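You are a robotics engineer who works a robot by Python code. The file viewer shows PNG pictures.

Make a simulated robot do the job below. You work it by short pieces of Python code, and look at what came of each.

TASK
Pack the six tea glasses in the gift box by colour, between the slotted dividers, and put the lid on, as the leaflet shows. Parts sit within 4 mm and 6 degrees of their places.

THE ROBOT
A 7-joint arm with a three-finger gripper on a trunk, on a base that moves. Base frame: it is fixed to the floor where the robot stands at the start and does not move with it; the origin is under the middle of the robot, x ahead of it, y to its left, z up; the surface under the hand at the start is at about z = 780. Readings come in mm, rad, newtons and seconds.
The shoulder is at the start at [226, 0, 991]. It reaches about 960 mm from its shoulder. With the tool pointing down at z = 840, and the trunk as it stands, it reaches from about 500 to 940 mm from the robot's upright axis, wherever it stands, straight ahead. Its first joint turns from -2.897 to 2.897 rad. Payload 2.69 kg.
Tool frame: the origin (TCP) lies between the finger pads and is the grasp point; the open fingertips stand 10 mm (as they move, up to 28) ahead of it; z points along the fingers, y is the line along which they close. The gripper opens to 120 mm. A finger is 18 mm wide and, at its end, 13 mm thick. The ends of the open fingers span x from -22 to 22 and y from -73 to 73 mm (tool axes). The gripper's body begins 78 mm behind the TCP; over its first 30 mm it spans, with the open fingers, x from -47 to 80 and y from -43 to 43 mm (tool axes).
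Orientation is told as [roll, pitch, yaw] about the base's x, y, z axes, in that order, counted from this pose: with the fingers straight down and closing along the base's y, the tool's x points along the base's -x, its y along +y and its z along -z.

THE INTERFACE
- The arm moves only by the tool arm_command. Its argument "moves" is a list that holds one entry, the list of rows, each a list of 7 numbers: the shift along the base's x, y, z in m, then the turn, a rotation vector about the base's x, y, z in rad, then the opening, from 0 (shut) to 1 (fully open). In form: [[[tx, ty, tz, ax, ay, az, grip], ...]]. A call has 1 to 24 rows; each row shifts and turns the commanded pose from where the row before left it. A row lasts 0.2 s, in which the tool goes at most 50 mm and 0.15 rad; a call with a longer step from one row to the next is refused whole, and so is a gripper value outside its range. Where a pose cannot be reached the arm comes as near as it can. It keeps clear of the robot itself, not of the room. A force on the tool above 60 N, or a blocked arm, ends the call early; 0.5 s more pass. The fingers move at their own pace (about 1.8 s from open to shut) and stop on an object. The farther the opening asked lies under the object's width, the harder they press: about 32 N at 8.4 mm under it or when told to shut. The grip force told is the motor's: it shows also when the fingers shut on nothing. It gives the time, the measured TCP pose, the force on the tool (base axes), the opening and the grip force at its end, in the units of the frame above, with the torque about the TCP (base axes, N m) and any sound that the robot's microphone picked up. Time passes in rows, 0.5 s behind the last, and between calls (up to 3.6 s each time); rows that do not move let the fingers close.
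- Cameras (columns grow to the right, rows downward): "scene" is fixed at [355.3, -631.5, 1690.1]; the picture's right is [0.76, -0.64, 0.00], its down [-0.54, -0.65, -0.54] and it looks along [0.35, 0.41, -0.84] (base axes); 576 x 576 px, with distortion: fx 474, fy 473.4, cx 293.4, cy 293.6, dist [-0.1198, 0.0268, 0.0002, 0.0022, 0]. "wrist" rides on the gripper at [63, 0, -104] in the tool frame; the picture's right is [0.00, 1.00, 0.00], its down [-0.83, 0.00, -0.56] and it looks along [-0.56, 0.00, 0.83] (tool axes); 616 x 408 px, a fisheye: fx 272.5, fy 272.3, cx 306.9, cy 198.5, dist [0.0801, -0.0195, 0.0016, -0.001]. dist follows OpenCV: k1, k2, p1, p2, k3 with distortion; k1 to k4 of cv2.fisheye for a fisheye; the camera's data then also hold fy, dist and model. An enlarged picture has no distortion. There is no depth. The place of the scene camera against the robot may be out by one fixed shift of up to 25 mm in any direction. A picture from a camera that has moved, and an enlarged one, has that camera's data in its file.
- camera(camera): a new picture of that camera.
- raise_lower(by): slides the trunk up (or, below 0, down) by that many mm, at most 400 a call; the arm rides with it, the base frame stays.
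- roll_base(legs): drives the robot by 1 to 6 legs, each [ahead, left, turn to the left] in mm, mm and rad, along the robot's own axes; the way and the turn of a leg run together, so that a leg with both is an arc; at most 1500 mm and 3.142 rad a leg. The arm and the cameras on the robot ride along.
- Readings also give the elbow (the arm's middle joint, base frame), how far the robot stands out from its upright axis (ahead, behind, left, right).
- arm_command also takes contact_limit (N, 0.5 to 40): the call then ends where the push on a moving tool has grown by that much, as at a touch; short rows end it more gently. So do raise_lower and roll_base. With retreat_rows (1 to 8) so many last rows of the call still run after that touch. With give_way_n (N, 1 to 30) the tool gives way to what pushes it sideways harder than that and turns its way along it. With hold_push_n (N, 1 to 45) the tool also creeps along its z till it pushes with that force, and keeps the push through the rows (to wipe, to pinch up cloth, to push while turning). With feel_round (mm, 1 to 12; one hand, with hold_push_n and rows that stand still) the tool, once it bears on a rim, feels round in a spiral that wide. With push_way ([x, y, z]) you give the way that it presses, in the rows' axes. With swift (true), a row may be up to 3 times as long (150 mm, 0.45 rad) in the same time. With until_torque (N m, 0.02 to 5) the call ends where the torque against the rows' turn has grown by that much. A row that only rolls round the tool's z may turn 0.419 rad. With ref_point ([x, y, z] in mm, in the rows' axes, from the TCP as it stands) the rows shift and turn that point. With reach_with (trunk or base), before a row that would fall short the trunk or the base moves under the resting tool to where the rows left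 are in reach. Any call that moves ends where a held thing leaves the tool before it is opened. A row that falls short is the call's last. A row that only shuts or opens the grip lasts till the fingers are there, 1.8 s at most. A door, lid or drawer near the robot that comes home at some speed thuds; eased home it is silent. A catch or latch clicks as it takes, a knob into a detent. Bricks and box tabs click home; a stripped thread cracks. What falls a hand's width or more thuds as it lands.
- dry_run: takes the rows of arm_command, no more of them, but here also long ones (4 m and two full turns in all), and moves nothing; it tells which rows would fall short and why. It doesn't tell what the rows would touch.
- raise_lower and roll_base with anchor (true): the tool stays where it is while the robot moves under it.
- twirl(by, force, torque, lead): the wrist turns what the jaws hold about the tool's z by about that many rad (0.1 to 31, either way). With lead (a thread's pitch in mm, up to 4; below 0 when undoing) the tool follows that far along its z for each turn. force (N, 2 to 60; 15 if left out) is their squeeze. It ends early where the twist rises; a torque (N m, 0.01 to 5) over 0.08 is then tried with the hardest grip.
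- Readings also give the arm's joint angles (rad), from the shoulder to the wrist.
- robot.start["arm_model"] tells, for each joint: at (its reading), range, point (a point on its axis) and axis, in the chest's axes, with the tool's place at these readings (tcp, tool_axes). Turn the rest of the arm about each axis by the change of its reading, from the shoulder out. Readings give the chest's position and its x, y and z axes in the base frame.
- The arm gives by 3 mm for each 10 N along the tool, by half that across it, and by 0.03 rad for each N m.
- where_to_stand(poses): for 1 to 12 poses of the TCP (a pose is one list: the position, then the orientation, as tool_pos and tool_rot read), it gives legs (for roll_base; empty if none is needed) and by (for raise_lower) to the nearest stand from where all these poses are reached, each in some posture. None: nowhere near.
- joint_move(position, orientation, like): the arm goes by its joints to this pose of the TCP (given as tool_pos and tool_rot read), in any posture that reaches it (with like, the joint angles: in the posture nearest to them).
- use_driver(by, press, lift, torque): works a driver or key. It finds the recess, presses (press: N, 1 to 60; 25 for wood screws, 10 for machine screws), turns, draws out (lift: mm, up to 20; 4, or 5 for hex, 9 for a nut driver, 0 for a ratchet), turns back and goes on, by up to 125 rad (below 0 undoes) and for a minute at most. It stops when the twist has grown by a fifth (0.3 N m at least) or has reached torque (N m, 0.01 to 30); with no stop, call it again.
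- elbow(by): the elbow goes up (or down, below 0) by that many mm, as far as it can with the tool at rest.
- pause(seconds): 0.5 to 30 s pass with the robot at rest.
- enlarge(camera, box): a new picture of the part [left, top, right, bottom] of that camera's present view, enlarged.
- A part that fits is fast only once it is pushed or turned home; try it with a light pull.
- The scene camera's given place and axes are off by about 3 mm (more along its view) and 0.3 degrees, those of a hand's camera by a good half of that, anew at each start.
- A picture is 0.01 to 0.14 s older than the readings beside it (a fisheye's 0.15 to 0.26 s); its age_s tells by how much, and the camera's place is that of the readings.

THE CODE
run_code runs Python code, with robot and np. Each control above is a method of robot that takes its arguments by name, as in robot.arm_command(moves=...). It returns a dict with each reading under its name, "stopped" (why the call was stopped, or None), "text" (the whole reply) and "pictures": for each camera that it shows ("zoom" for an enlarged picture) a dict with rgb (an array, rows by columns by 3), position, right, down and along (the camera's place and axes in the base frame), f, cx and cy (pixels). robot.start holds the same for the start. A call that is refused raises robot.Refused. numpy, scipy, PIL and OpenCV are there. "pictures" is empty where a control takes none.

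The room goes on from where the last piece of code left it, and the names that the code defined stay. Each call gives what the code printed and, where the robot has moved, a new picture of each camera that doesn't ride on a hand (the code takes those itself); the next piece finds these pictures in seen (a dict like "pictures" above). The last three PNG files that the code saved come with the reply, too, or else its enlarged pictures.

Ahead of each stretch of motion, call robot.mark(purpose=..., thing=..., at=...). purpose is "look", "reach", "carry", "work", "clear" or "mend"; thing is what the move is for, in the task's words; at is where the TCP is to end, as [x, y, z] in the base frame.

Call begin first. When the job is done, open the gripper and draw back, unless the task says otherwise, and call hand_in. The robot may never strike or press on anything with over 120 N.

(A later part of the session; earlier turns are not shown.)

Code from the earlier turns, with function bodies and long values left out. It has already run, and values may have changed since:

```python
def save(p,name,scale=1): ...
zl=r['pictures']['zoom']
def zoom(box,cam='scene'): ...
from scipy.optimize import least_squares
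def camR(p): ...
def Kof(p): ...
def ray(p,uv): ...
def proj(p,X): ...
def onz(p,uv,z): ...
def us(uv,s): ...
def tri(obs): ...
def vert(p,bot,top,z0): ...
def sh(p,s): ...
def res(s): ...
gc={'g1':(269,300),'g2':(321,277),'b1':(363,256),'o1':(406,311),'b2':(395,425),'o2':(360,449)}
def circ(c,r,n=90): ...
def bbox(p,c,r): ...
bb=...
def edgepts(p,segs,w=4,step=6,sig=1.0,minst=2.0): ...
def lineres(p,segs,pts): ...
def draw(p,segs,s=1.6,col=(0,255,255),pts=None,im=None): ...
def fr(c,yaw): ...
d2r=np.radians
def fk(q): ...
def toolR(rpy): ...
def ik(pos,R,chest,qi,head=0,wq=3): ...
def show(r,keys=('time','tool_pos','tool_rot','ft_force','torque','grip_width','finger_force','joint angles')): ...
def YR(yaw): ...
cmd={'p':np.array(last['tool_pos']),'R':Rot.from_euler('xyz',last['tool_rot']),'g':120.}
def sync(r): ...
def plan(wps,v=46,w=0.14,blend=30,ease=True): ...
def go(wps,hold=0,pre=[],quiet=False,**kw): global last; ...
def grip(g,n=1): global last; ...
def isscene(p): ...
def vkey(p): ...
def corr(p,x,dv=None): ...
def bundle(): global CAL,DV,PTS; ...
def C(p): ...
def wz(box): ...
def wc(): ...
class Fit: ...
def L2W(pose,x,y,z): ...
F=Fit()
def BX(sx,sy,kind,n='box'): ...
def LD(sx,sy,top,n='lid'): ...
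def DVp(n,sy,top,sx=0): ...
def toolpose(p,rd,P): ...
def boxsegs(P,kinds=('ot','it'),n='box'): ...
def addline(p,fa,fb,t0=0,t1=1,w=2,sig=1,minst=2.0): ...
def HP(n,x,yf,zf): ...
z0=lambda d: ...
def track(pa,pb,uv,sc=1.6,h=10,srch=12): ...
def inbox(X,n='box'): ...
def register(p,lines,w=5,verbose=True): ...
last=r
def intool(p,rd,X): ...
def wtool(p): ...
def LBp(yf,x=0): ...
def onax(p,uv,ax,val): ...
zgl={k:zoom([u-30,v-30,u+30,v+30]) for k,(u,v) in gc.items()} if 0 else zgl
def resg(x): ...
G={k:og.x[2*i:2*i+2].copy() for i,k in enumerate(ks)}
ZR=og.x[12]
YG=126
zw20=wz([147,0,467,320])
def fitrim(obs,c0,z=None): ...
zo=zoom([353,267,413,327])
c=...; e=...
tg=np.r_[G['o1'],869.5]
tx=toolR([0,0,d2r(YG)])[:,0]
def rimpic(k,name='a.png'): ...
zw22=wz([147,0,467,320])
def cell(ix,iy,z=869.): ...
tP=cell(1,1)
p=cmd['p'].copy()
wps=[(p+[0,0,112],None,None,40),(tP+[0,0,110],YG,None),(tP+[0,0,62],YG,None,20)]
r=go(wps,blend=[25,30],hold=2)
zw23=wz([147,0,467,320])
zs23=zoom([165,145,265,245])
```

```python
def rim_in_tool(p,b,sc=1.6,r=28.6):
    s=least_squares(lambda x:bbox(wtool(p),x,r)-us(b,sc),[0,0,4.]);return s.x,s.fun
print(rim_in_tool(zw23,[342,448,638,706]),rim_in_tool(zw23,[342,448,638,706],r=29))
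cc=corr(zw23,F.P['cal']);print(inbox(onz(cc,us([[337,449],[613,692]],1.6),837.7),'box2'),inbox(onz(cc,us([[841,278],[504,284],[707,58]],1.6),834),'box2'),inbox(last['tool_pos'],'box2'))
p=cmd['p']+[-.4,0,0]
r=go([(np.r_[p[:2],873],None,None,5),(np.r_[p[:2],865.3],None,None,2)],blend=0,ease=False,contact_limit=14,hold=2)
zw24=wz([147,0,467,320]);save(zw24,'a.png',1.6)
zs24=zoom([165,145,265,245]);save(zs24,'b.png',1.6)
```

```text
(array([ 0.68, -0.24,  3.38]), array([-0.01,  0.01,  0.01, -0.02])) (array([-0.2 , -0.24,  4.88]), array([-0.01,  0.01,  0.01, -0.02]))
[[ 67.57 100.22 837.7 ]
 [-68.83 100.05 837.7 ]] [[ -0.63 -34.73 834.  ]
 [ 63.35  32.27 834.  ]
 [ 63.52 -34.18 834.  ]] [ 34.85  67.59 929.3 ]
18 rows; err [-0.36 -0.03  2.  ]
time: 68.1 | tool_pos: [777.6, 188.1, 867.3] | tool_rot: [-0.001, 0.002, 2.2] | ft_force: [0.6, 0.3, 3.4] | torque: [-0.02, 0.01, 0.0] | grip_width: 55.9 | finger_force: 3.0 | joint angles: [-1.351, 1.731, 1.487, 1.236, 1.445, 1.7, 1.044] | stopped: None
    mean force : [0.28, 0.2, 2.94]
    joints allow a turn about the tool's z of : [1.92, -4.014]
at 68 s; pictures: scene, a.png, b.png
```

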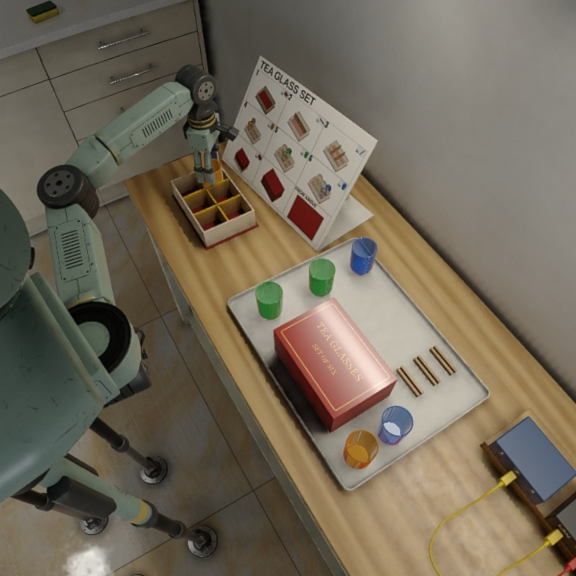

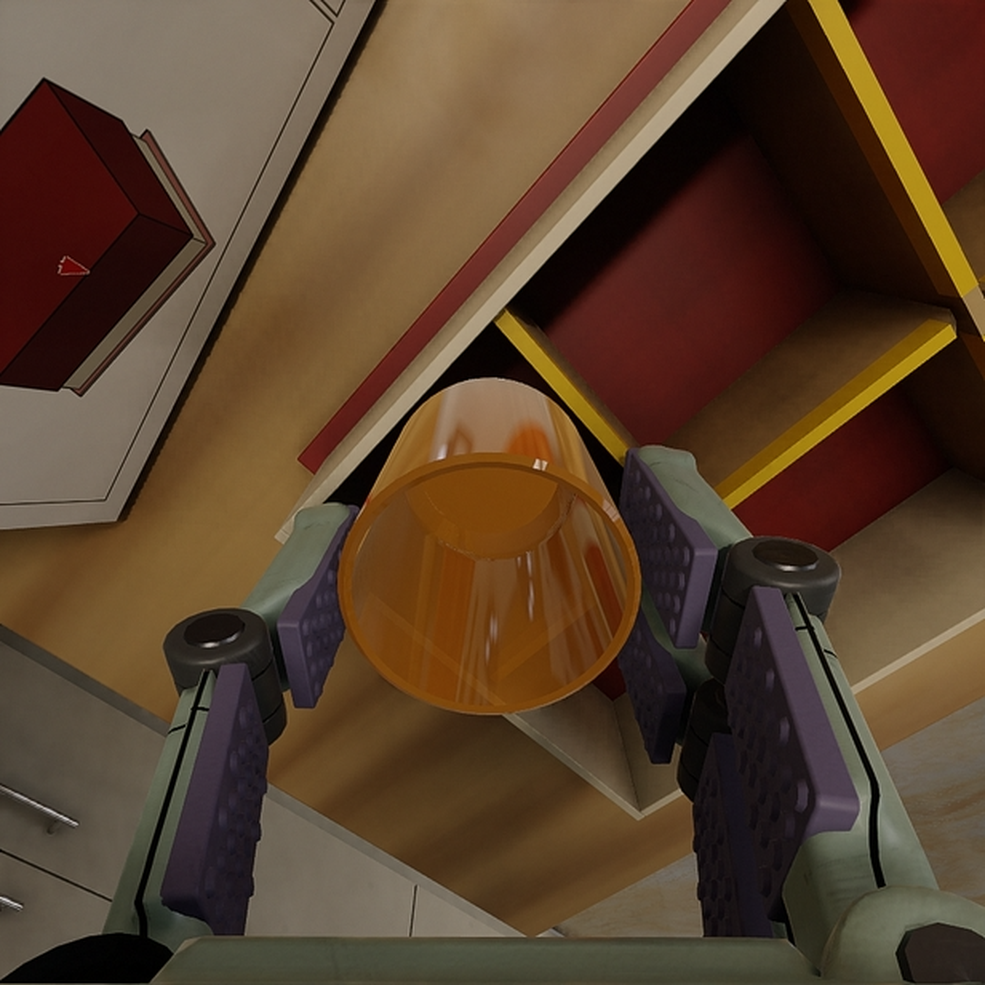

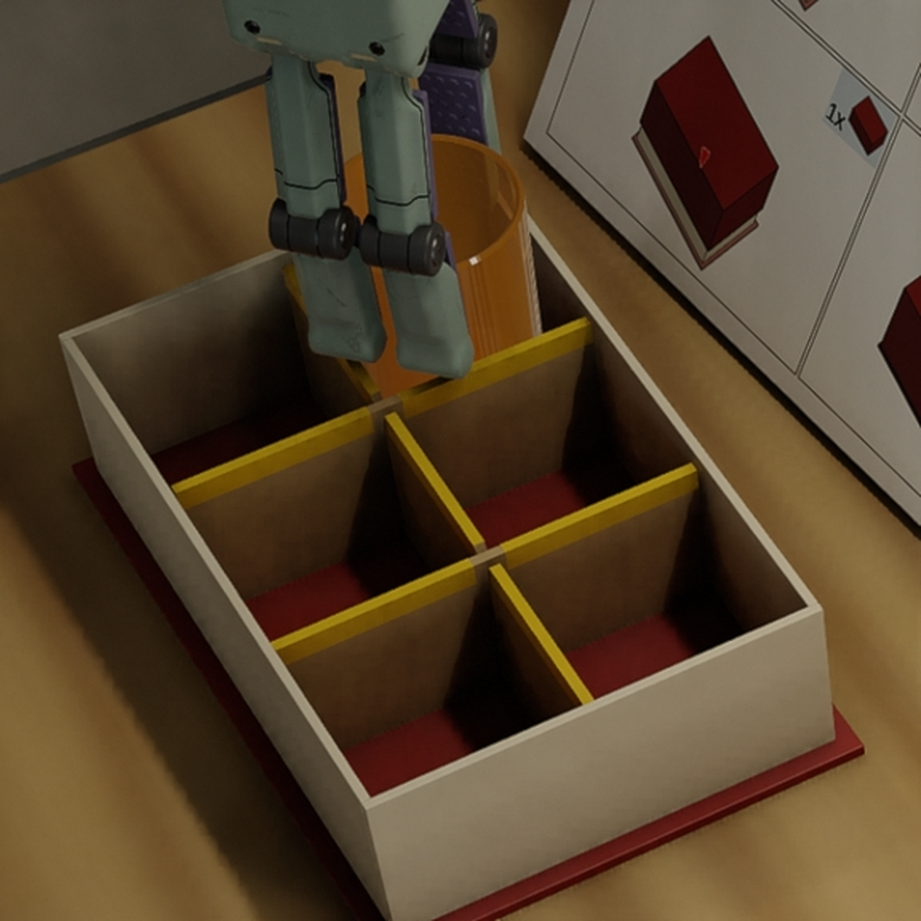

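```python
print(rim_in_tool(zw24,[338,452,642,716]))
def leave_and_hover(prev,k,name):
    robot.mark(purpose='clear',thing=prev,at=list(cmd['p']+[0,0,45]))
    grip(69)
    tg=np.r_[G[k],869.]
    robot.mark(purpose='reach',thing=name,at=list(tg))
    p=cmd['p'].copy()
    r=go([(np.r_[p[:2],902],None,70,24),(np.r_[p[:2],945],None,74),(np.r_[tg[:2],945],YG,78),(np.r_[tg[:2],910],YG,78,25)],blend=[0,30,25],v=49,hold=1)
    return rimpic(k)
zw25=leave_and_hover('first orange glass','o2','second orange glass')
save(zoom([165,145,265,245]),'b.png',1.2)
```

```text
(array([ 1.18, -0.24, -0.38]), array([-0.17,  0.17,  0.17, -0.22]))
time: 68.9 | tool_pos: [778.0, 187.4, 865.5] | tool_rot: [-0.001, 0.002, 2.2] | ft_force: [-0.5, -0.9, -0.4] | torque: [-0.02, 0.03, 0.0] | grip_width: 68.5 | finger_force: 0.0 | joint angles: [-1.351, 1.73, 1.489, 1.239, 1.447, 1.698, 1.042] | stopped: None
    mean force : [0.14, 0.09, 0.67]
    joints allow a turn about the tool's z of : [1.92, -4.014]
22 rows; err [ 0.51 -1.7   0.8 ]
time: 73.5 | tool_pos: [582.3, -562.3, 910.8] | tool_rot: [-0.001, -0.005, 2.203] | ft_force: [-0.2, 0.5, -0.6] | torque: [0.01, -0.01, 0.02] | grip_width: 76.8 | finger_force: 0.0 | joint angles: [-0.14, 1.929, 1.389, 1.958, 1.168, 1.597, -0.916] | stopped: None
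    joints allow a turn about the tool's z of : [4.014, -2.094]
at 74 s; pictures: scene, a.png, b.png
```

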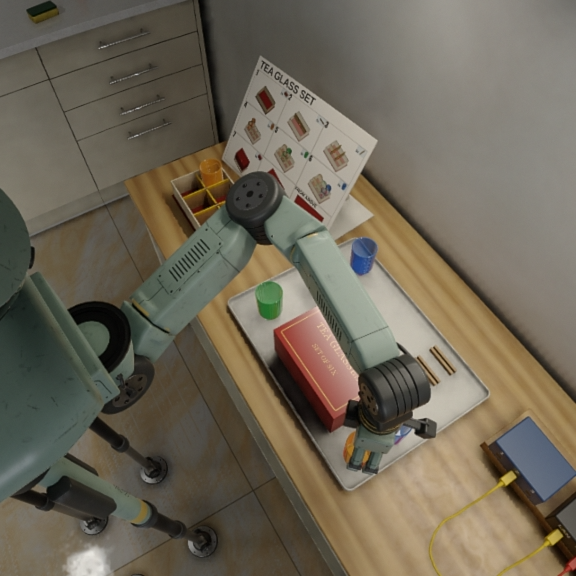

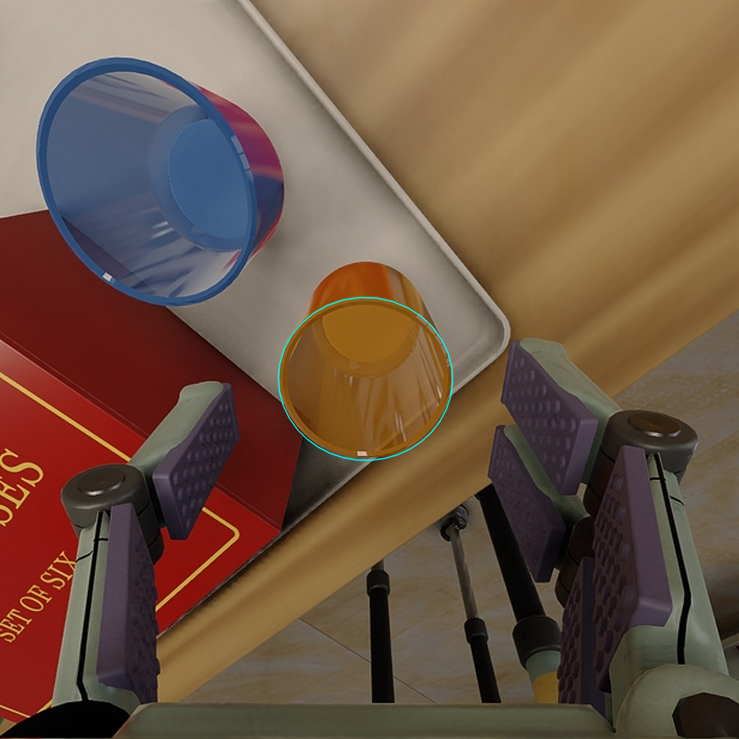

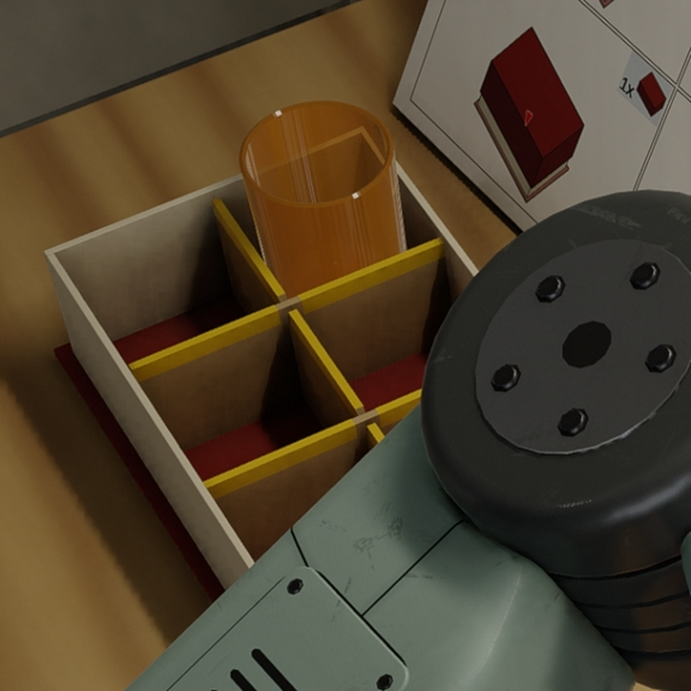

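```python
def pick_and_carry(k,name,ix,iy):
    global zwh,zsh
    go([(np.r_[G[k],869.],YG,72,15)])
    r=grip(53.5)
    assert r['finger_force']>6 and 54<r['grip_width']<58
    tP=cell(ix,iy)
    robot.mark(purpose='carry',thing=name,at=list(tP))
    p=cmd['p'].copy()
    r=go([(p+[0,0,122],None,None,40),(tP+[0,0,118],YG,None),(tP+[0,0,62],YG,None,18)],blend=[25,24],hold=1)
    print('in box',inbox(r['tool_pos'],'box2'))
    zwh=wz([147,0,467,320]);save(draw(corr(zwh,F.P['cal']),boxsegs(F.P,('ot',),'box2'),s=1.2),'a.png')
    zsh=zoom([165,145,265,245]);save(zsh,'b.png',1.2)
pick_and_carry('o2','second orange glass',-1,1)
```

```text
4 rows; err [ 0.61 -0.2  -0.3 ]
time: 74.7 | tool_pos: [582.4, -560.8, 868.7] | tool_rot: [0.001, -0.005, 2.2] | ft_force: [0.4, 0.2, 0.6] | torque: [-0.01, 0.0, 0.03] | grip_width: 73.1 | finger_force: 0.0 | joint angles: [-0.141, 1.887, 1.463, 2.005, 1.237, 1.536, -0.934] | stopped: None
    joints allow a turn about the tool's z of : [4.014, -2.094]
time: 75.5 | tool_pos: [582.3, -560.9, 868.7] | tool_rot: [-0.001, -0.003, 2.202] | ft_force: [0.4, 0.5, 0.5] | torque: [-0.03, 0.0, -0.01] | grip_width: 56.5 | finger_force: 8.4 | joint angles: [-0.141, 1.885, 1.463, 2.005, 1.237, 1.536, -0.934] | stopped: None
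    mean force : [-0.34, -0.09, 0.05]
    joints allow a turn about the tool's z of : [4.014, -2.094]
25 rows; err [-0.09 -1.85  2.4 ]
time: 81.0 | tool_pos: [712.1, 196.8, 933.4] | tool_rot: [-0.001, -0.003, 2.202] | ft_force: [0.3, 0.2, -1.2] | torque: [0.02, 0.0, 0.01] | grip_width: 56.5 | finger_force: 8.1 | joint angles: [-1.515, 1.805, 1.386, 1.363, 1.379, 1.798, 1.051] | stopped: None
    mean force : [-0.53, -0.66, -0.87]
    joints allow a turn about the tool's z of : [1.92, -2.967]
in box [-33.3   65.06 933.4 ]
at 81 s; pictures: scene, a.png, b.png
```

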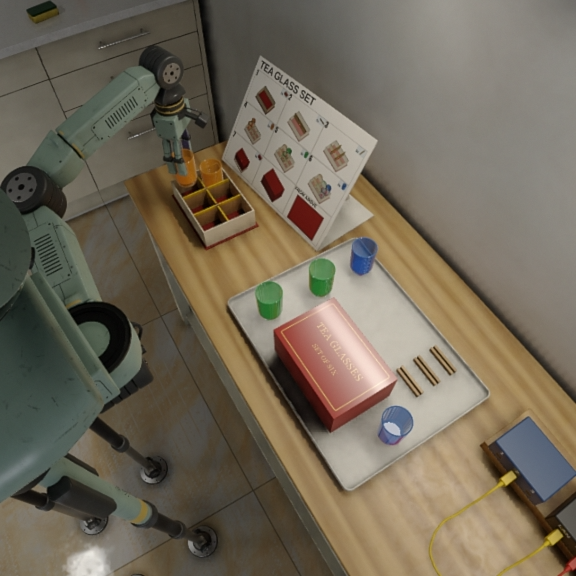

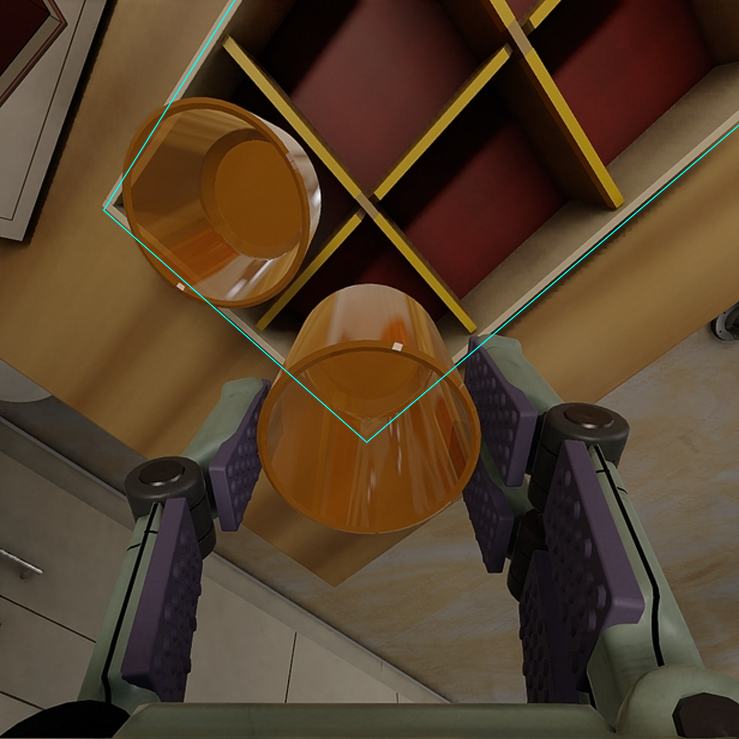

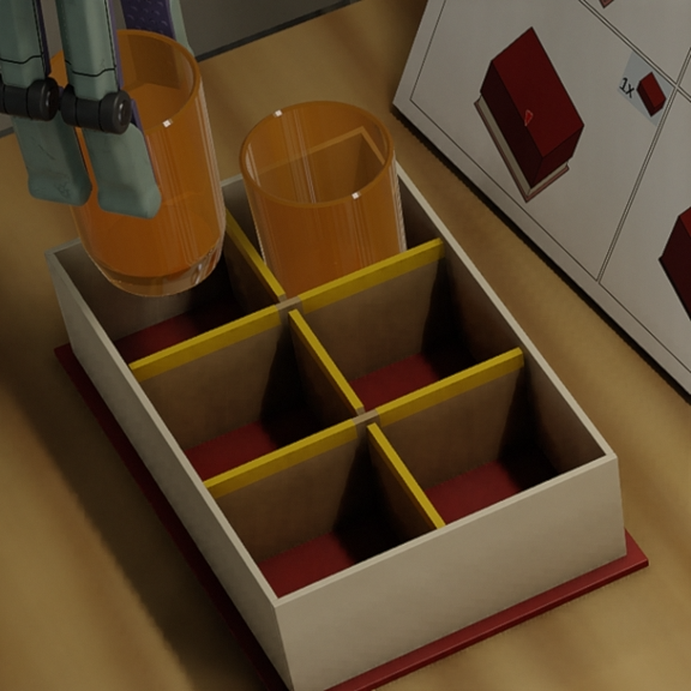

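```python
def lower(dx=0,dy=0):
    p=cmd['p']+[dx,dy,0];R=cmd['R']
    r=go([(np.r_[p[:2],872],None,None,5),(np.r_[p[:2],867.5],None,None,2.3)],blend=0,ease=False,contact_limit=5)
    print('in box',inbox(r['tool_pos'],'box2'))
    assert r['tool_pos'][2]<871
    cmd['p'][:2]=p[:2];cmd['R']=R
lower(0,.6)
zsA=zoom([165,145,265,245]);save(zsA,'c.png',1.2)
zw26=leave_and_hover('second orange glass','g2','first green glass')
```

```text
14 rows; err [ 0.91 -1.45  1.6 ]
time: 84.2 | tool_pos: [713.1, 197.8, 869.1] | tool_rot: [0.0, -0.004, 2.201] | ft_force: [0.4, -1.1, -1.2] | torque: [0.08, 0.0, 0.02] | grip_width: 56.5 | finger_force: 7.7 | joint angles: [-1.539, 1.723, 1.449, 1.438, 1.438, 1.712, 1.023] | stopped: None
    joints allow a turn about the tool's z of : [1.92, -4.014]
in box [-32.47  66.21 869.1 ]
time: 85.0 | tool_pos: [712.8, 197.9, 869.0] | tool_rot: [0.0, -0.004, 2.201] | ft_force: [0.6, -0.3, -0.4] | torque: [0.0, 0.01, 0.0] | grip_width: 68.5 | finger_force: 0.1 | joint angles: [-1.539, 1.723, 1.449, 1.44, 1.438, 1.712, 1.023] | stopped: None
    mean force : [0.12, 0.22, -0.23]
    joints allow a turn about the tool's z of : [1.92, -4.014]
15 rows; err [-0.58 -2.21 -0.9 ]
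time: 88.4 | tool_pos: [780.4, -236.5, 909.1] | tool_rot: [0.001, -0.005, 2.197] | ft_force: [0.4, 0.1, -0.1] | torque: [0.0, 0.01, -0.01] | grip_width: 76.3 | finger_force: 0.1 | joint angles: [-0.948, 1.929, 1.429, 1.845, 1.187, 1.607, 0.016] | stopped: None
    joints allow a turn about the tool's z of : [2.967, -3.142]
at 88 s; pictures: scene, c.png, a.png
```

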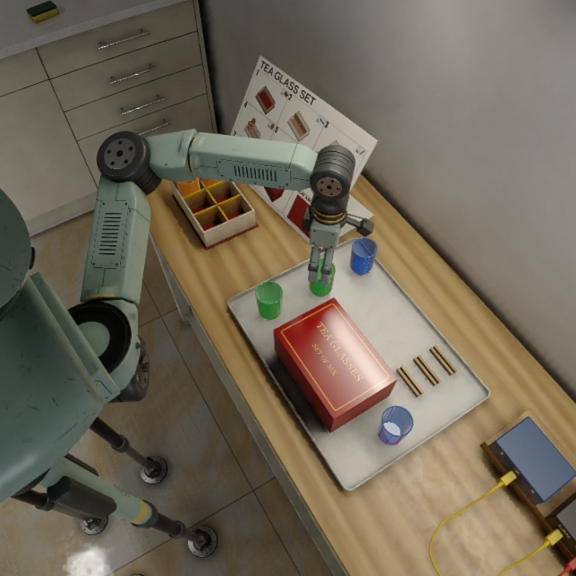

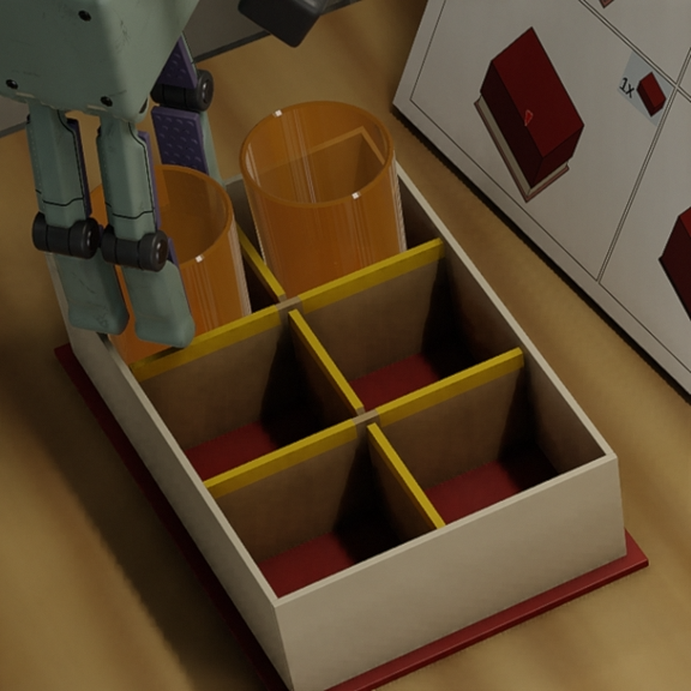

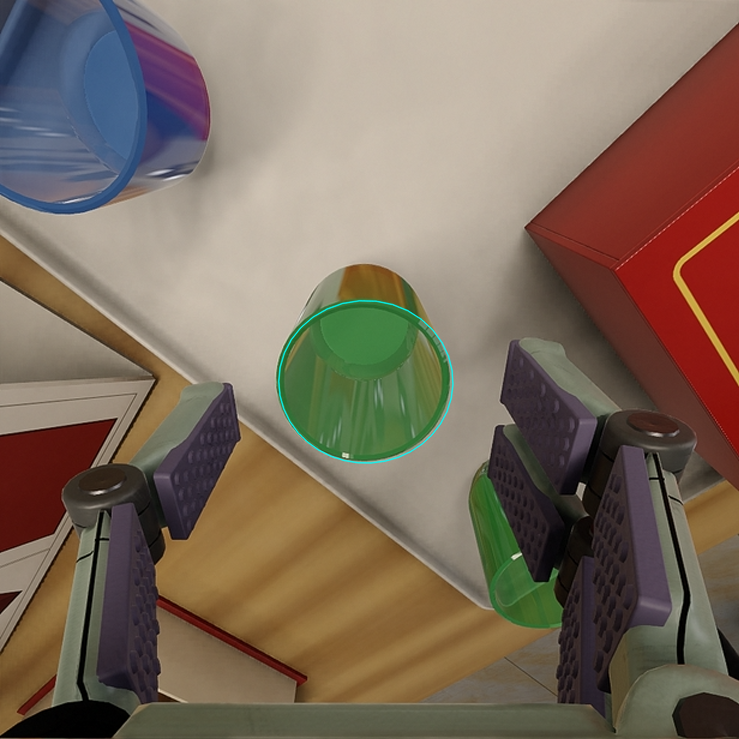

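```python
def lower(dx=0,dy=0):
    p=cmd['p']+[dx,dy,0];R=cmd['R']
    r=go([(np.r_[p[:2],872],None,None,5),(np.r_[p[:2],865.8],None,None,2.3)],blend=0,ease=False,contact_limit=5)
    print('in box',inbox(r['tool_pos'],'box2'))
    assert r['tool_pos'][2]<871
    cmd['p'][:2]=p[:2];cmd['R']=R
cmd['p']=cmd['p']+[0,-.7,.3]
pick_and_carry('g2','first green glass',1,0)
```

```text
4 rows; err [-0.28 -2.31  1.  ]
time: 89.6 | tool_pos: [780.7, -236.6, 870.0] | tool_rot: [0.001, -0.005, 2.197] | ft_force: [0.1, 0.4, 0.4] | torque: [0.0, 0.02, 0.0] | grip_width: 72.4 | finger_force: 0.1 | joint angles: [-0.949, 1.881, 1.494, 1.885, 1.25, 1.552, 0.0] | stopped: None
    joints allow a turn about the tool's z of : [2.967, -2.967]
time: 90.4 | tool_pos: [780.8, -236.6, 869.9] | tool_rot: [0.003, -0.005, 2.197] | ft_force: [0.3, -0.7, 0.0] | torque: [0.0, 0.01, 0.0] | grip_width: 55.5 | finger_force: 4.5 | joint angles: [-0.949, 1.881, 1.494, 1.885, 1.25, 1.552, 0.0] | stopped: None
    mean force : [0.05, -0.16, -0.34]
    joints allow a turn about the tool's z of : [2.967, -2.967]
Traceback (most recent call last):
  File "code43", line 9, in <module>
    pick_and_carry('g2','first green glass',1,0)
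    ~~~~~~~~~~~~~~^^^^^^^^^^^^^^^^^^^^^^^^^^^^^^
  File "code41", line 6, in pick_and_carry
    assert r['finger_force']>6 and 54<r['grip_width']<58
           ^^^^^^^^^^^^^^^^^^^^^^^^^^^^^^^^^^^^^^^^^^^^^
AssertionError
at 90 s; pictures: scene
```

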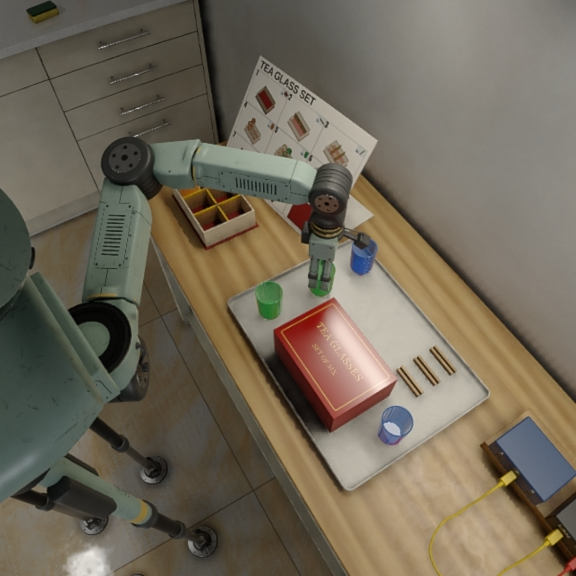

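```python
def carry(name,ix,iy,via=[]):
    global zwh,zsh
    tP=cell(ix,iy)
    robot.mark(purpose='carry',thing=name,at=list(tP))
    p=cmd['p'].copy()
    r=go([(p+[0,0,122],None,None,40)]+via+[(tP+[0,0,118],YG,None),(tP+[0,0,62],YG,None,18)],blend=[25]+[60]*len(via)+[24],hold=1)
    print('in box',inbox(r['tool_pos'],'box2'))
    zwh=wz([147,0,467,320]);save(draw(corr(zwh,F.P['cal']),boxsegs(F.P,('ot',),'box2'),s=1.2),'a.png')
    zsh=zoom([165,145,265,245]);save(zsh,'b.png',1.2)
def pick_and_carry(k,name,ix,iy,via=[]):
    go([(np.r_[G[k],869.],None,72,15)])
    r=grip(52)
    assert r['finger_force']>5 and 53<r['grip_width']<58
    carry(name,ix,iy,via)
r=grip(50.4)
assert r['finger_force']>8
carry('first green glass',1,0)
```

```text
time: 91.0 | tool_pos: [780.8, -236.5, 869.9] | tool_rot: [0.003, -0.005, 2.197] | ft_force: [0.0, -0.7, 0.2] | torque: [0.0, 0.0, 0.01] | grip_width: 55.5 | finger_force: 18.0 | joint angles: [-0.949, 1.881, 1.494, 1.885, 1.25, 1.552, 0.002] | stopped: None
    mean force : [0.08, -0.32, 0.31]
    joints allow a turn about the tool's z of : [2.967, -2.967]
16 rows; err [-0.16 -0.36  0.  ]
time: 94.4 | tool_pos: [767.7, 121.7, 931.0] | tool_rot: [-0.002, -0.001, 2.196] | ft_force: [0.2, 0.0, -1.3] | torque: [0.02, -0.02, -0.03] | grip_width: 55.5 | finger_force: 18.6 | joint angles: [-1.379, 1.81, 1.382, 1.412, 1.363, 1.789, 0.867] | stopped: None
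    joints allow a turn about the tool's z of : [2.094, -2.967]
in box [ 33.4   -0.38 931.  ]
at 94 s; pictures: scene, a.png, b.png
```

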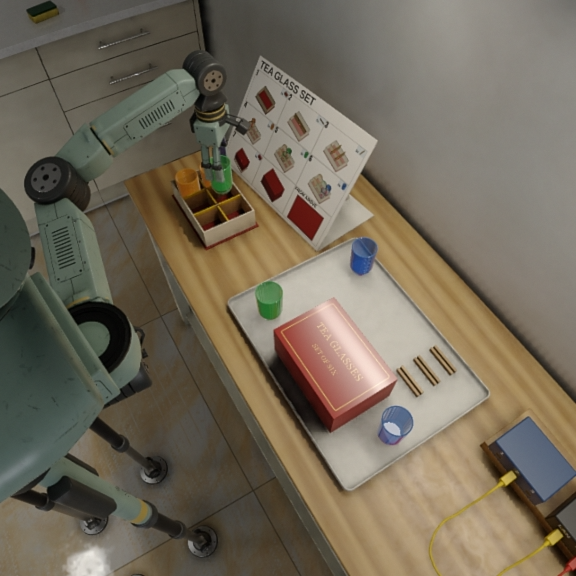

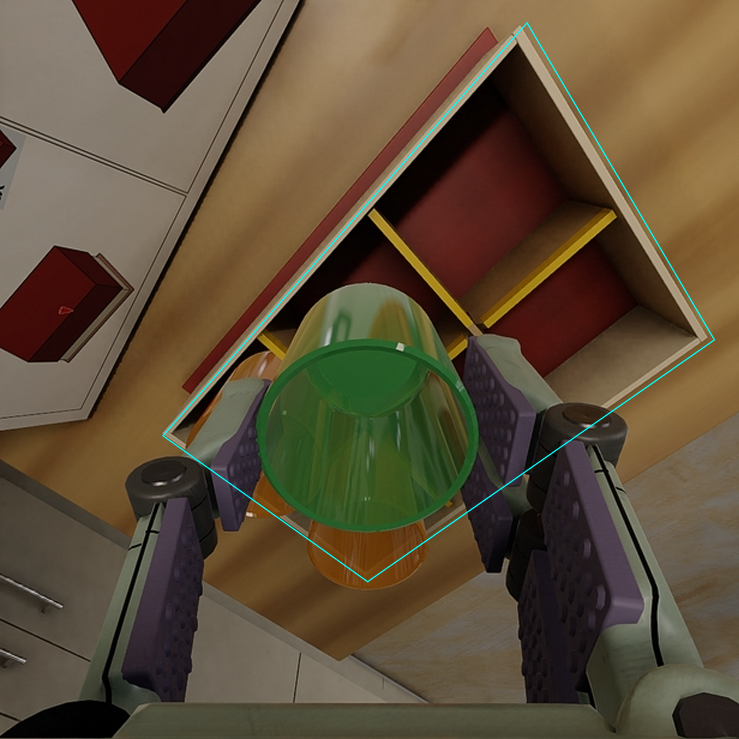

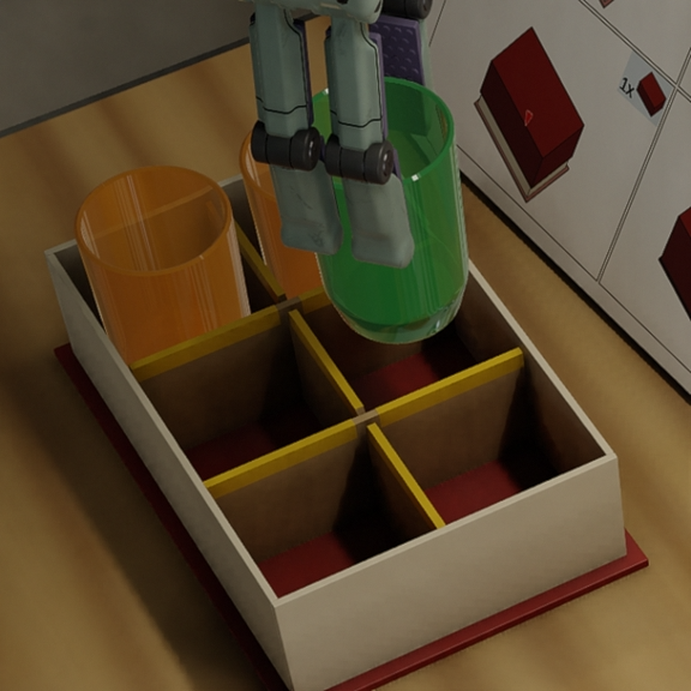

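```python
lower()
save(zoom([165,145,265,245]),'c.png',1.2)
zw27=leave_and_hover('first green glass','g1','second green glass')
```

```text
15 rows; err [-0.06 -0.36  2.9 ]
time: 98.3 | tool_pos: [767.8, 121.7, 868.7] | tool_rot: [-0.002, -0.001, 2.196] | ft_force: [0.2, -0.1, 0.0] | torque: [0.0, 0.05, 0.0] | grip_width: 55.5 | finger_force: 17.6 | joint angles: [-1.4, 1.73, 1.449, 1.482, 1.424, 1.707, 0.845] | stopped: stopped in row 15: the force on the tool changed by as much as was asked; the commanded pose now lies on the row's line, as far along as the tool got
    joints allow a turn about the tool's z of : [2.094, -3.84]
    stopped in row 15 : the force on the tool changed by as much as was asked; the commanded pose now lies on the row's line, as far along as the tool got
in box [ 33.5   -0.37 868.7 ]
time: 99.1 | tool_pos: [767.8, 121.7, 868.6] | tool_rot: [-0.002, -0.001, 2.196] | ft_force: [0.1, 0.5, -0.4] | torque: [0.02, 0.03, 0.01] | grip_width: 68.8 | finger_force: 0.0 | joint angles: [-1.4, 1.73, 1.449, 1.482, 1.424, 1.707, 0.845] | stopped: None
    mean force : [-0.08, -0.17, 0.15]
    joints allow a turn about the tool's z of : [2.094, -3.84]
13 rows; err [-2.27 -2.31  0.2 ]
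time: 102.0 | tool_pos: [653.3, -209.7, 910.2] | tool_rot: [-0.002, -0.003, 2.196] | ft_force: [0.4, 0.6, -0.2] | torque: [-0.01, -0.02, 0.0] | grip_width: 76.7 | finger_force: 0.2 | joint angles: [-1.251, 1.881, 1.229, 2.257, 1.117, 1.628, -0.126] | stopped: None
    joints allow a turn about the tool's z of : [3.142, -0.873]
at 102 s; pictures: scene, c.png, a.png
```

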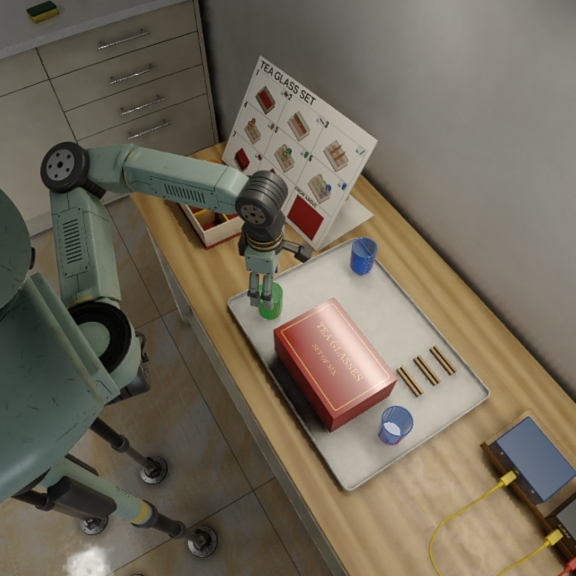

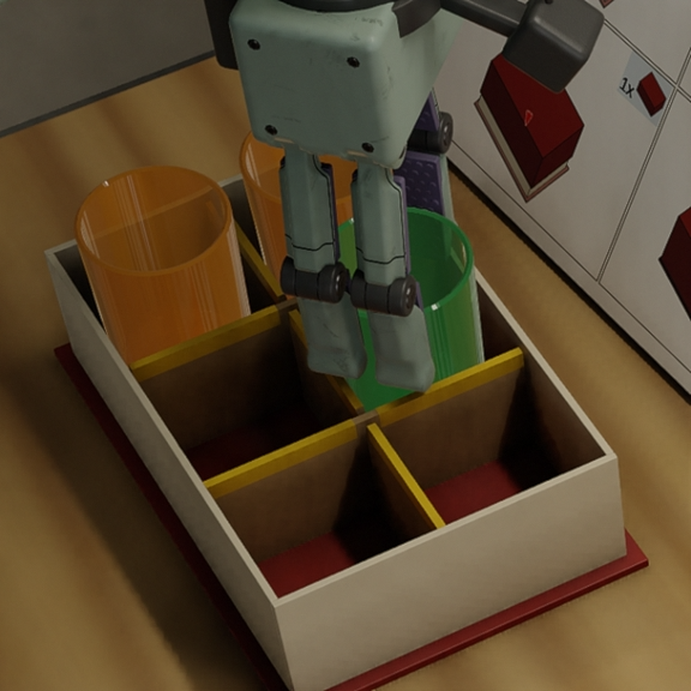

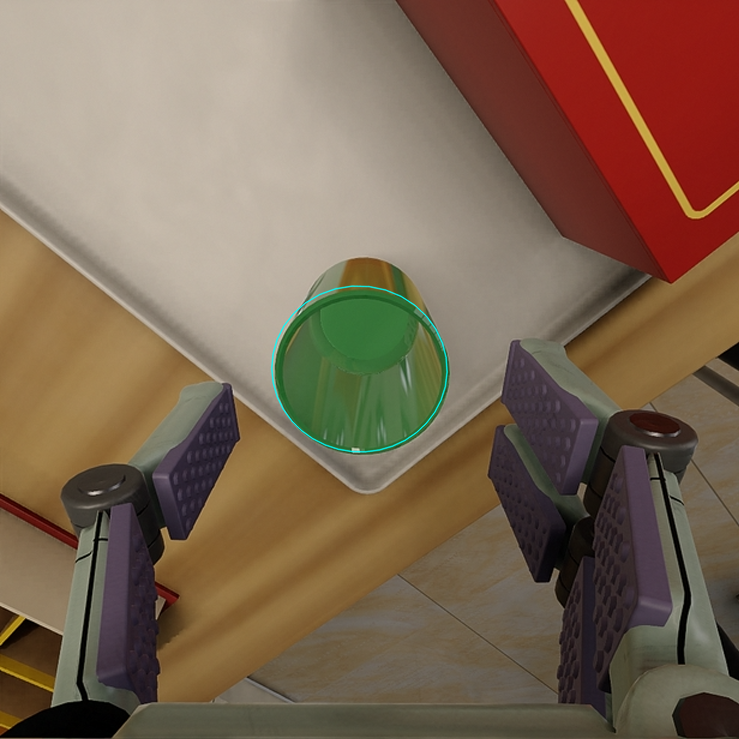

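```python
print(zw27['position'],intool(zw27,last,zw27['position']),camR(zw27)@toolR(last['tool_rot']))
print(rim_in_tool(zw27,[274,293,450,455],1.2,28.5),rim_in_tool(zw26,[278,303,452,463],1.2,28.5),rim_in_tool(zw25,[278,297,453,459],1.2,28.8))
print(fitrim([(corr(zw27,F.P['cal']),us([274,293,450,455],1.2),.35)],G['g1']))
print(last['text'])
```

```text
[ 689.7 -259.6 1015.2] [  61.45   -0.52 -105.18] [[ 0.    1.   -0.  ]
 [-0.83  0.   -0.56]
 [-0.56  0.    0.83]]
(array([ 1.01, -2.06, 43.47]), array([ 0.79, -0.76, -0.79,  0.93])) (array([-1.81, -1.07, 42.83]), array([ 0.44, -0.43, -0.44,  0.53])) (array([-0.77, -0.92, 44.4 ]), array([ 0.43, -0.42, -0.43,  0.51]))
(array([ 653.62, -206.41]), array([ 0.28, -0.23, -0.28,  0.27]))
time: 102.0
tool_pos: [653.3, -209.7, 910.2]
tool_rot: [-0.002, -0.003, 2.196]
ft_force: [0.4, 0.6, -0.2]
torque: [-0.01, -0.02, 0.0]
grip_width: 76.7
finger_force: 0.2
joint angles: [-1.251, 1.881, 1.229, 2.257, 1.117, 1.628, -0.126]
elbow: [455.7, 90.7, 1108.3]
joints allow a turn about the tool's z of: [3.142, -0.873]
trunk travel left (down, up): [-568.0, 46.0]
robot x, y, heading: [87.4, -223.2, 0.002]
stands out: [624.0, 306.0, 381.0, 306.0]
chest position: [214.9, -222.4, 990.2]
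chest axes: [[1.0, 0.0014, 0.0], [-0.0014, 1.0, 0.0], [0.0, 0.0, 1.0]]
at 102 s; pictures: none, as the robot has not moved
```

```python
cmd['p']=cmd['p']+[-.5,-.5,0];G['g1']=G['g1']+[1.2,.2]
pick_and_carry('g1','second green glass',-1,0)
```

```text
4 rows; err [-0.47 -2.81  1.5 ]
time: 103.1 | tool_pos: [656.3, -210.0, 870.5] | tool_rot: [0.0, -0.003, 2.196] | ft_force: [0.1, -0.1, 1.1] | torque: [0.0, -0.01, 0.04] | grip_width: 72.4 | finger_force: 0.1 | joint angles: [-1.241, 1.841, 1.33, 2.293, 1.21, 1.571, -0.138] | stopped: None
    joints allow a turn about the tool's z of : [3.142, -1.396]
time: 103.9 | tool_pos: [656.5, -210.0, 870.5] | tool_rot: [0.0, -0.003, 2.196] | ft_force: [1.1, 0.2, -0.2] | torque: [0.02, -0.02, 0.0] | grip_width: 56.2 | finger_force: 13.1 | joint angles: [-1.241, 1.841, 1.33, 2.292, 1.21, 1.571, -0.138] | stopped: None
    mean force : [0.03, -0.2, -0.06]
    joints allow a turn about the tool's z of : [3.142, -1.396]
15 rows; err [ 0.41 -1.57  1.8 ]
time: 107.1 | tool_pos: [702.1, 131.0, 932.8] | tool_rot: [0.0, -0.003, 2.196] | ft_force: [-0.5, 0.0, -1.4] | torque: [0.01, 0.02, -0.02] | grip_width: 56.2 | finger_force: 13.0 | joint angles: [-1.576, 1.845, 1.381, 1.599, 1.292, 1.747, 0.873] | stopped: None
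    joints allow a turn about the tool's z of : [2.094, -1.396]
in box [-32.85  -1.49 932.8 ]
at 107 s; pictures: scene, a.png, b.png
```

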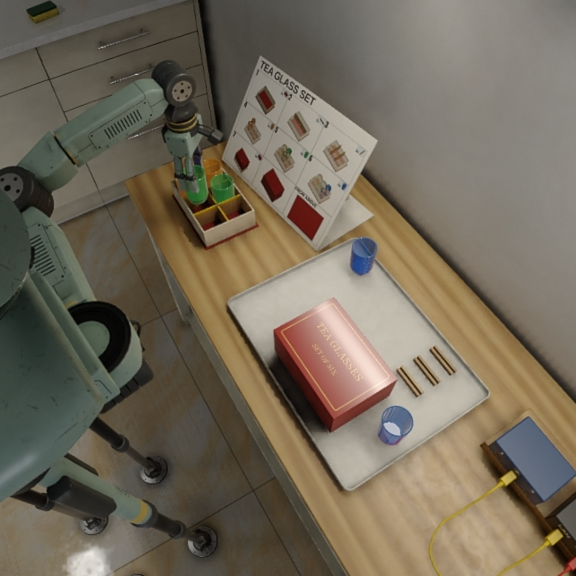

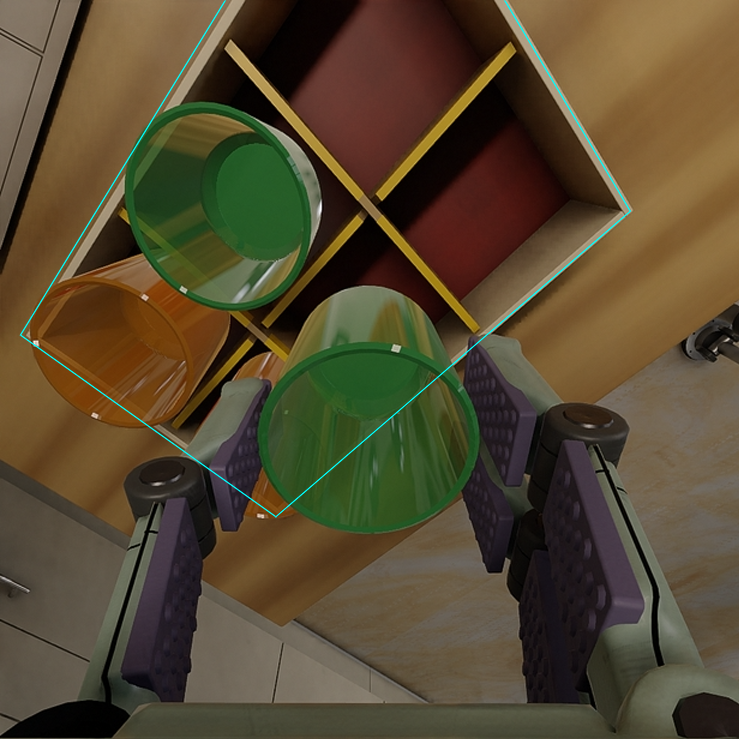

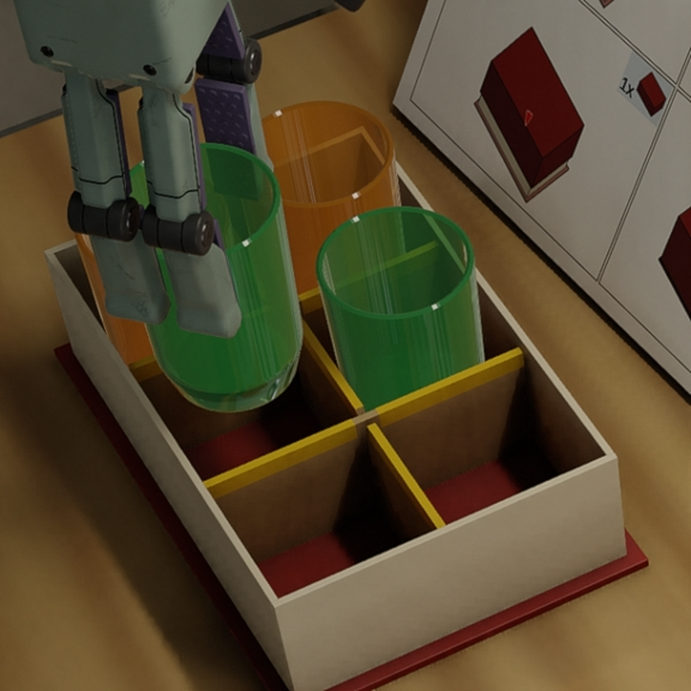

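```python
zlc=F.cam(zl)
print('leaflet bottom',onz(zlc,us([[63,484],[466,864]],1.5),781),'top',onax(zlc,us([714,404],1.5),1,-147))
lower(0,1)
save(zoom([165,145,265,245]),'c.png',1.2)
def leave_and_hover(prev,k,name,via=[]):
    robot.mark(purpose='clear',thing=prev,at=list(cmd['p']+[0,0,45]))
    grip(68)
    tg=np.r_[G[k],869.]
    robot.mark(purpose='reach',thing=name,at=list(tg))
    p=cmd['p'].copy()
    r=go([(np.r_[p[:2],902],None,68,24),(np.r_[p[:2],945],None,74)]+via+[(np.r_[tg[:2],945],YG,78),(np.r_[tg[:2],910],YG,78,25)],blend=[0,30]+[60]*len(via)+[25],v=49,hold=1)
    return rimpic(k)
cmd['p']=cmd['p']+[0,-1.3,0]
zw28=leave_and_hover('second green glass','b1','first blue glass',via=[([775,-215,945],YG,78)])
```

```text
leaflet bottom [[ 862.94  274.57  781.  ]
 [ 856.35 -144.14  781.  ]] top [[1004.79 -147.   1039.05]]
15 rows; err [-0.09  0.63  3.5 ]
time: 110.7 | tool_pos: [701.6, 134.2, 869.3] | tool_rot: [0.0, -0.003, 2.196] | ft_force: [0.8, 0.4, 0.5] | torque: [-0.01, 0.02, 0.0] | grip_width: 56.2 | finger_force: 12.3 | joint angles: [-1.592, 1.766, 1.459, 1.662, 1.368, 1.665, 0.855] | stopped: stopped in row 15: the force on the tool changed by as much as was asked; the commanded pose now lies on the row's line, as far along as the tool got
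    joints allow a turn about the tool's z of : [2.094, -2.618]
    stopped in row 15 : the force on the tool changed by as much as was asked; the commanded pose now lies on the row's line, as far along as the tool got
in box [-33.85   1.59 869.3 ]
time: 111.5 | tool_pos: [701.6, 134.2, 869.3] | tool_rot: [0.0, -0.003, 2.196] | ft_force: [0.4, 0.7, 0.3] | torque: [-0.02, 0.01, 0.01] | grip_width: 67.4 | finger_force: 0.1 | joint angles: [-1.592, 1.766, 1.459, 1.662, 1.368, 1.665, 0.855] | stopped: None
    mean force : [-0.01, 0.24, 0.09]
    joints allow a turn about the tool's z of : [2.094, -2.618]
15 rows; err [0.31 0.97 1.5 ]
time: 114.9 | tool_pos: [894.4, -249.6, 911.5] | tool_rot: [-0.002, -0.005, 2.2] | ft_force: [0.0, -0.2, -0.3] | torque: [0.01, 0.0, 0.01] | grip_width: 77.5 | finger_force: 0.1 | joint angles: [-0.67, 1.887, 1.539, 1.384, 1.267, 1.66, 0.211] | stopped: None
    joints allow a turn about the tool's z of : [2.793, -3.316]
at 115 s; pictures: scene, c.png, a.png
```

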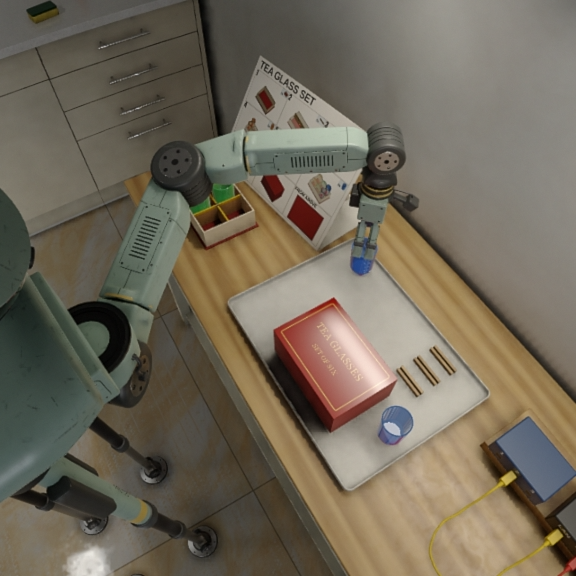

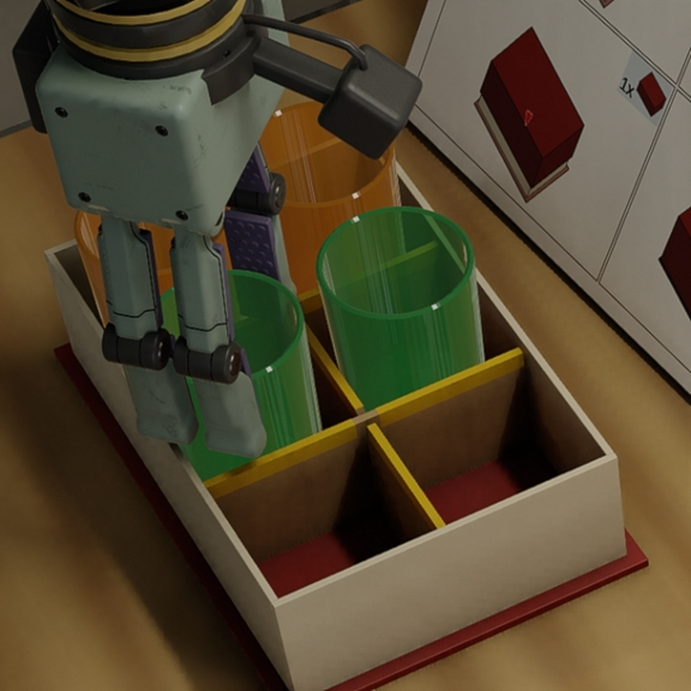

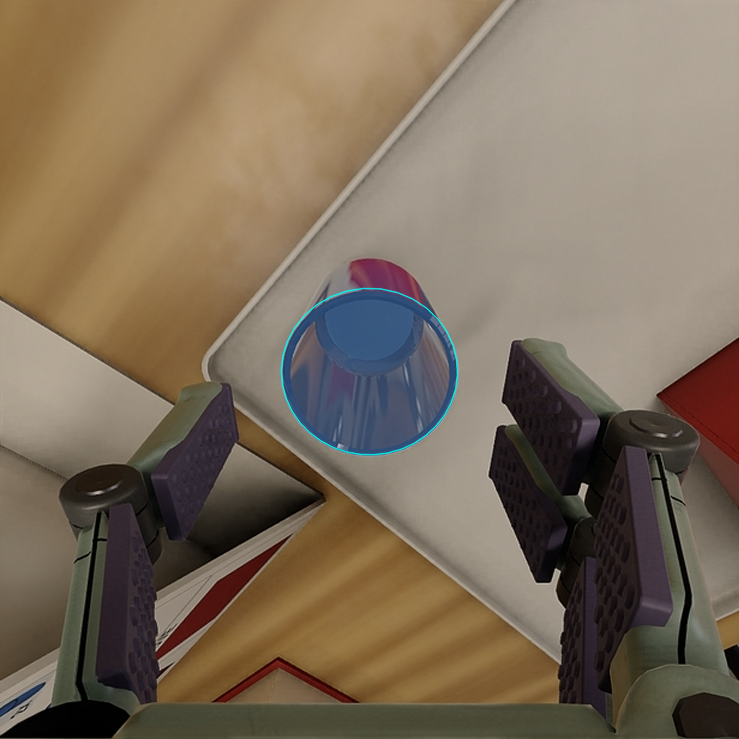

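```python
cmd['p']=cmd['p']+[0,.8,.7]
pick_and_carry('b1','first blue glass',1,-1)
```

```text
4 rows; err [0.11 0.97 0.6 ]
time: 116.0 | tool_pos: [894.2, -249.6, 869.6] | tool_rot: [-0.002, -0.005, 2.198] | ft_force: [-0.3, -0.1, -0.4] | torque: [-0.02, 0.02, 0.03] | grip_width: 73.2 | finger_force: 0.1 | joint angles: [-0.681, 1.836, 1.581, 1.428, 1.309, 1.6, 0.194] | stopped: None
    joints allow a turn about the tool's z of : [2.793, -3.316]
time: 117.2 | tool_pos: [894.1, -249.6, 869.7] | tool_rot: [-0.002, -0.003, 2.198] | ft_force: [0.1, -0.9, 0.3] | torque: [0.0, 0.0, 0.01] | grip_width: 55.7 | finger_force: 12.7 | joint angles: [-0.681, 1.836, 1.58, 1.429, 1.309, 1.6, 0.194] | stopped: None
    mean force : [-0.31, 0.22, -0.05]
    joints allow a turn about the tool's z of : [2.793, -3.316]
15 rows; err [ 1.64  0.11 -0.6 ]
time: 120.4 | tool_pos: [759.0, 56.1, 930.4] | tool_rot: [-0.002, -0.005, 2.2] | ft_force: [-0.5, -0.4, -1.1] | torque: [0.01, -0.03, 0.04] | grip_width: 55.7 | finger_force: 12.0 | joint angles: [-1.398, 1.84, 1.377, 1.604, 1.295, 1.751, 0.686] | stopped: None
    joints allow a turn about the tool's z of : [2.269, -1.745]
in box [ 35.1  -66.53 930.4 ]
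at 120 s; pictures: scene, a.png, b.png
```

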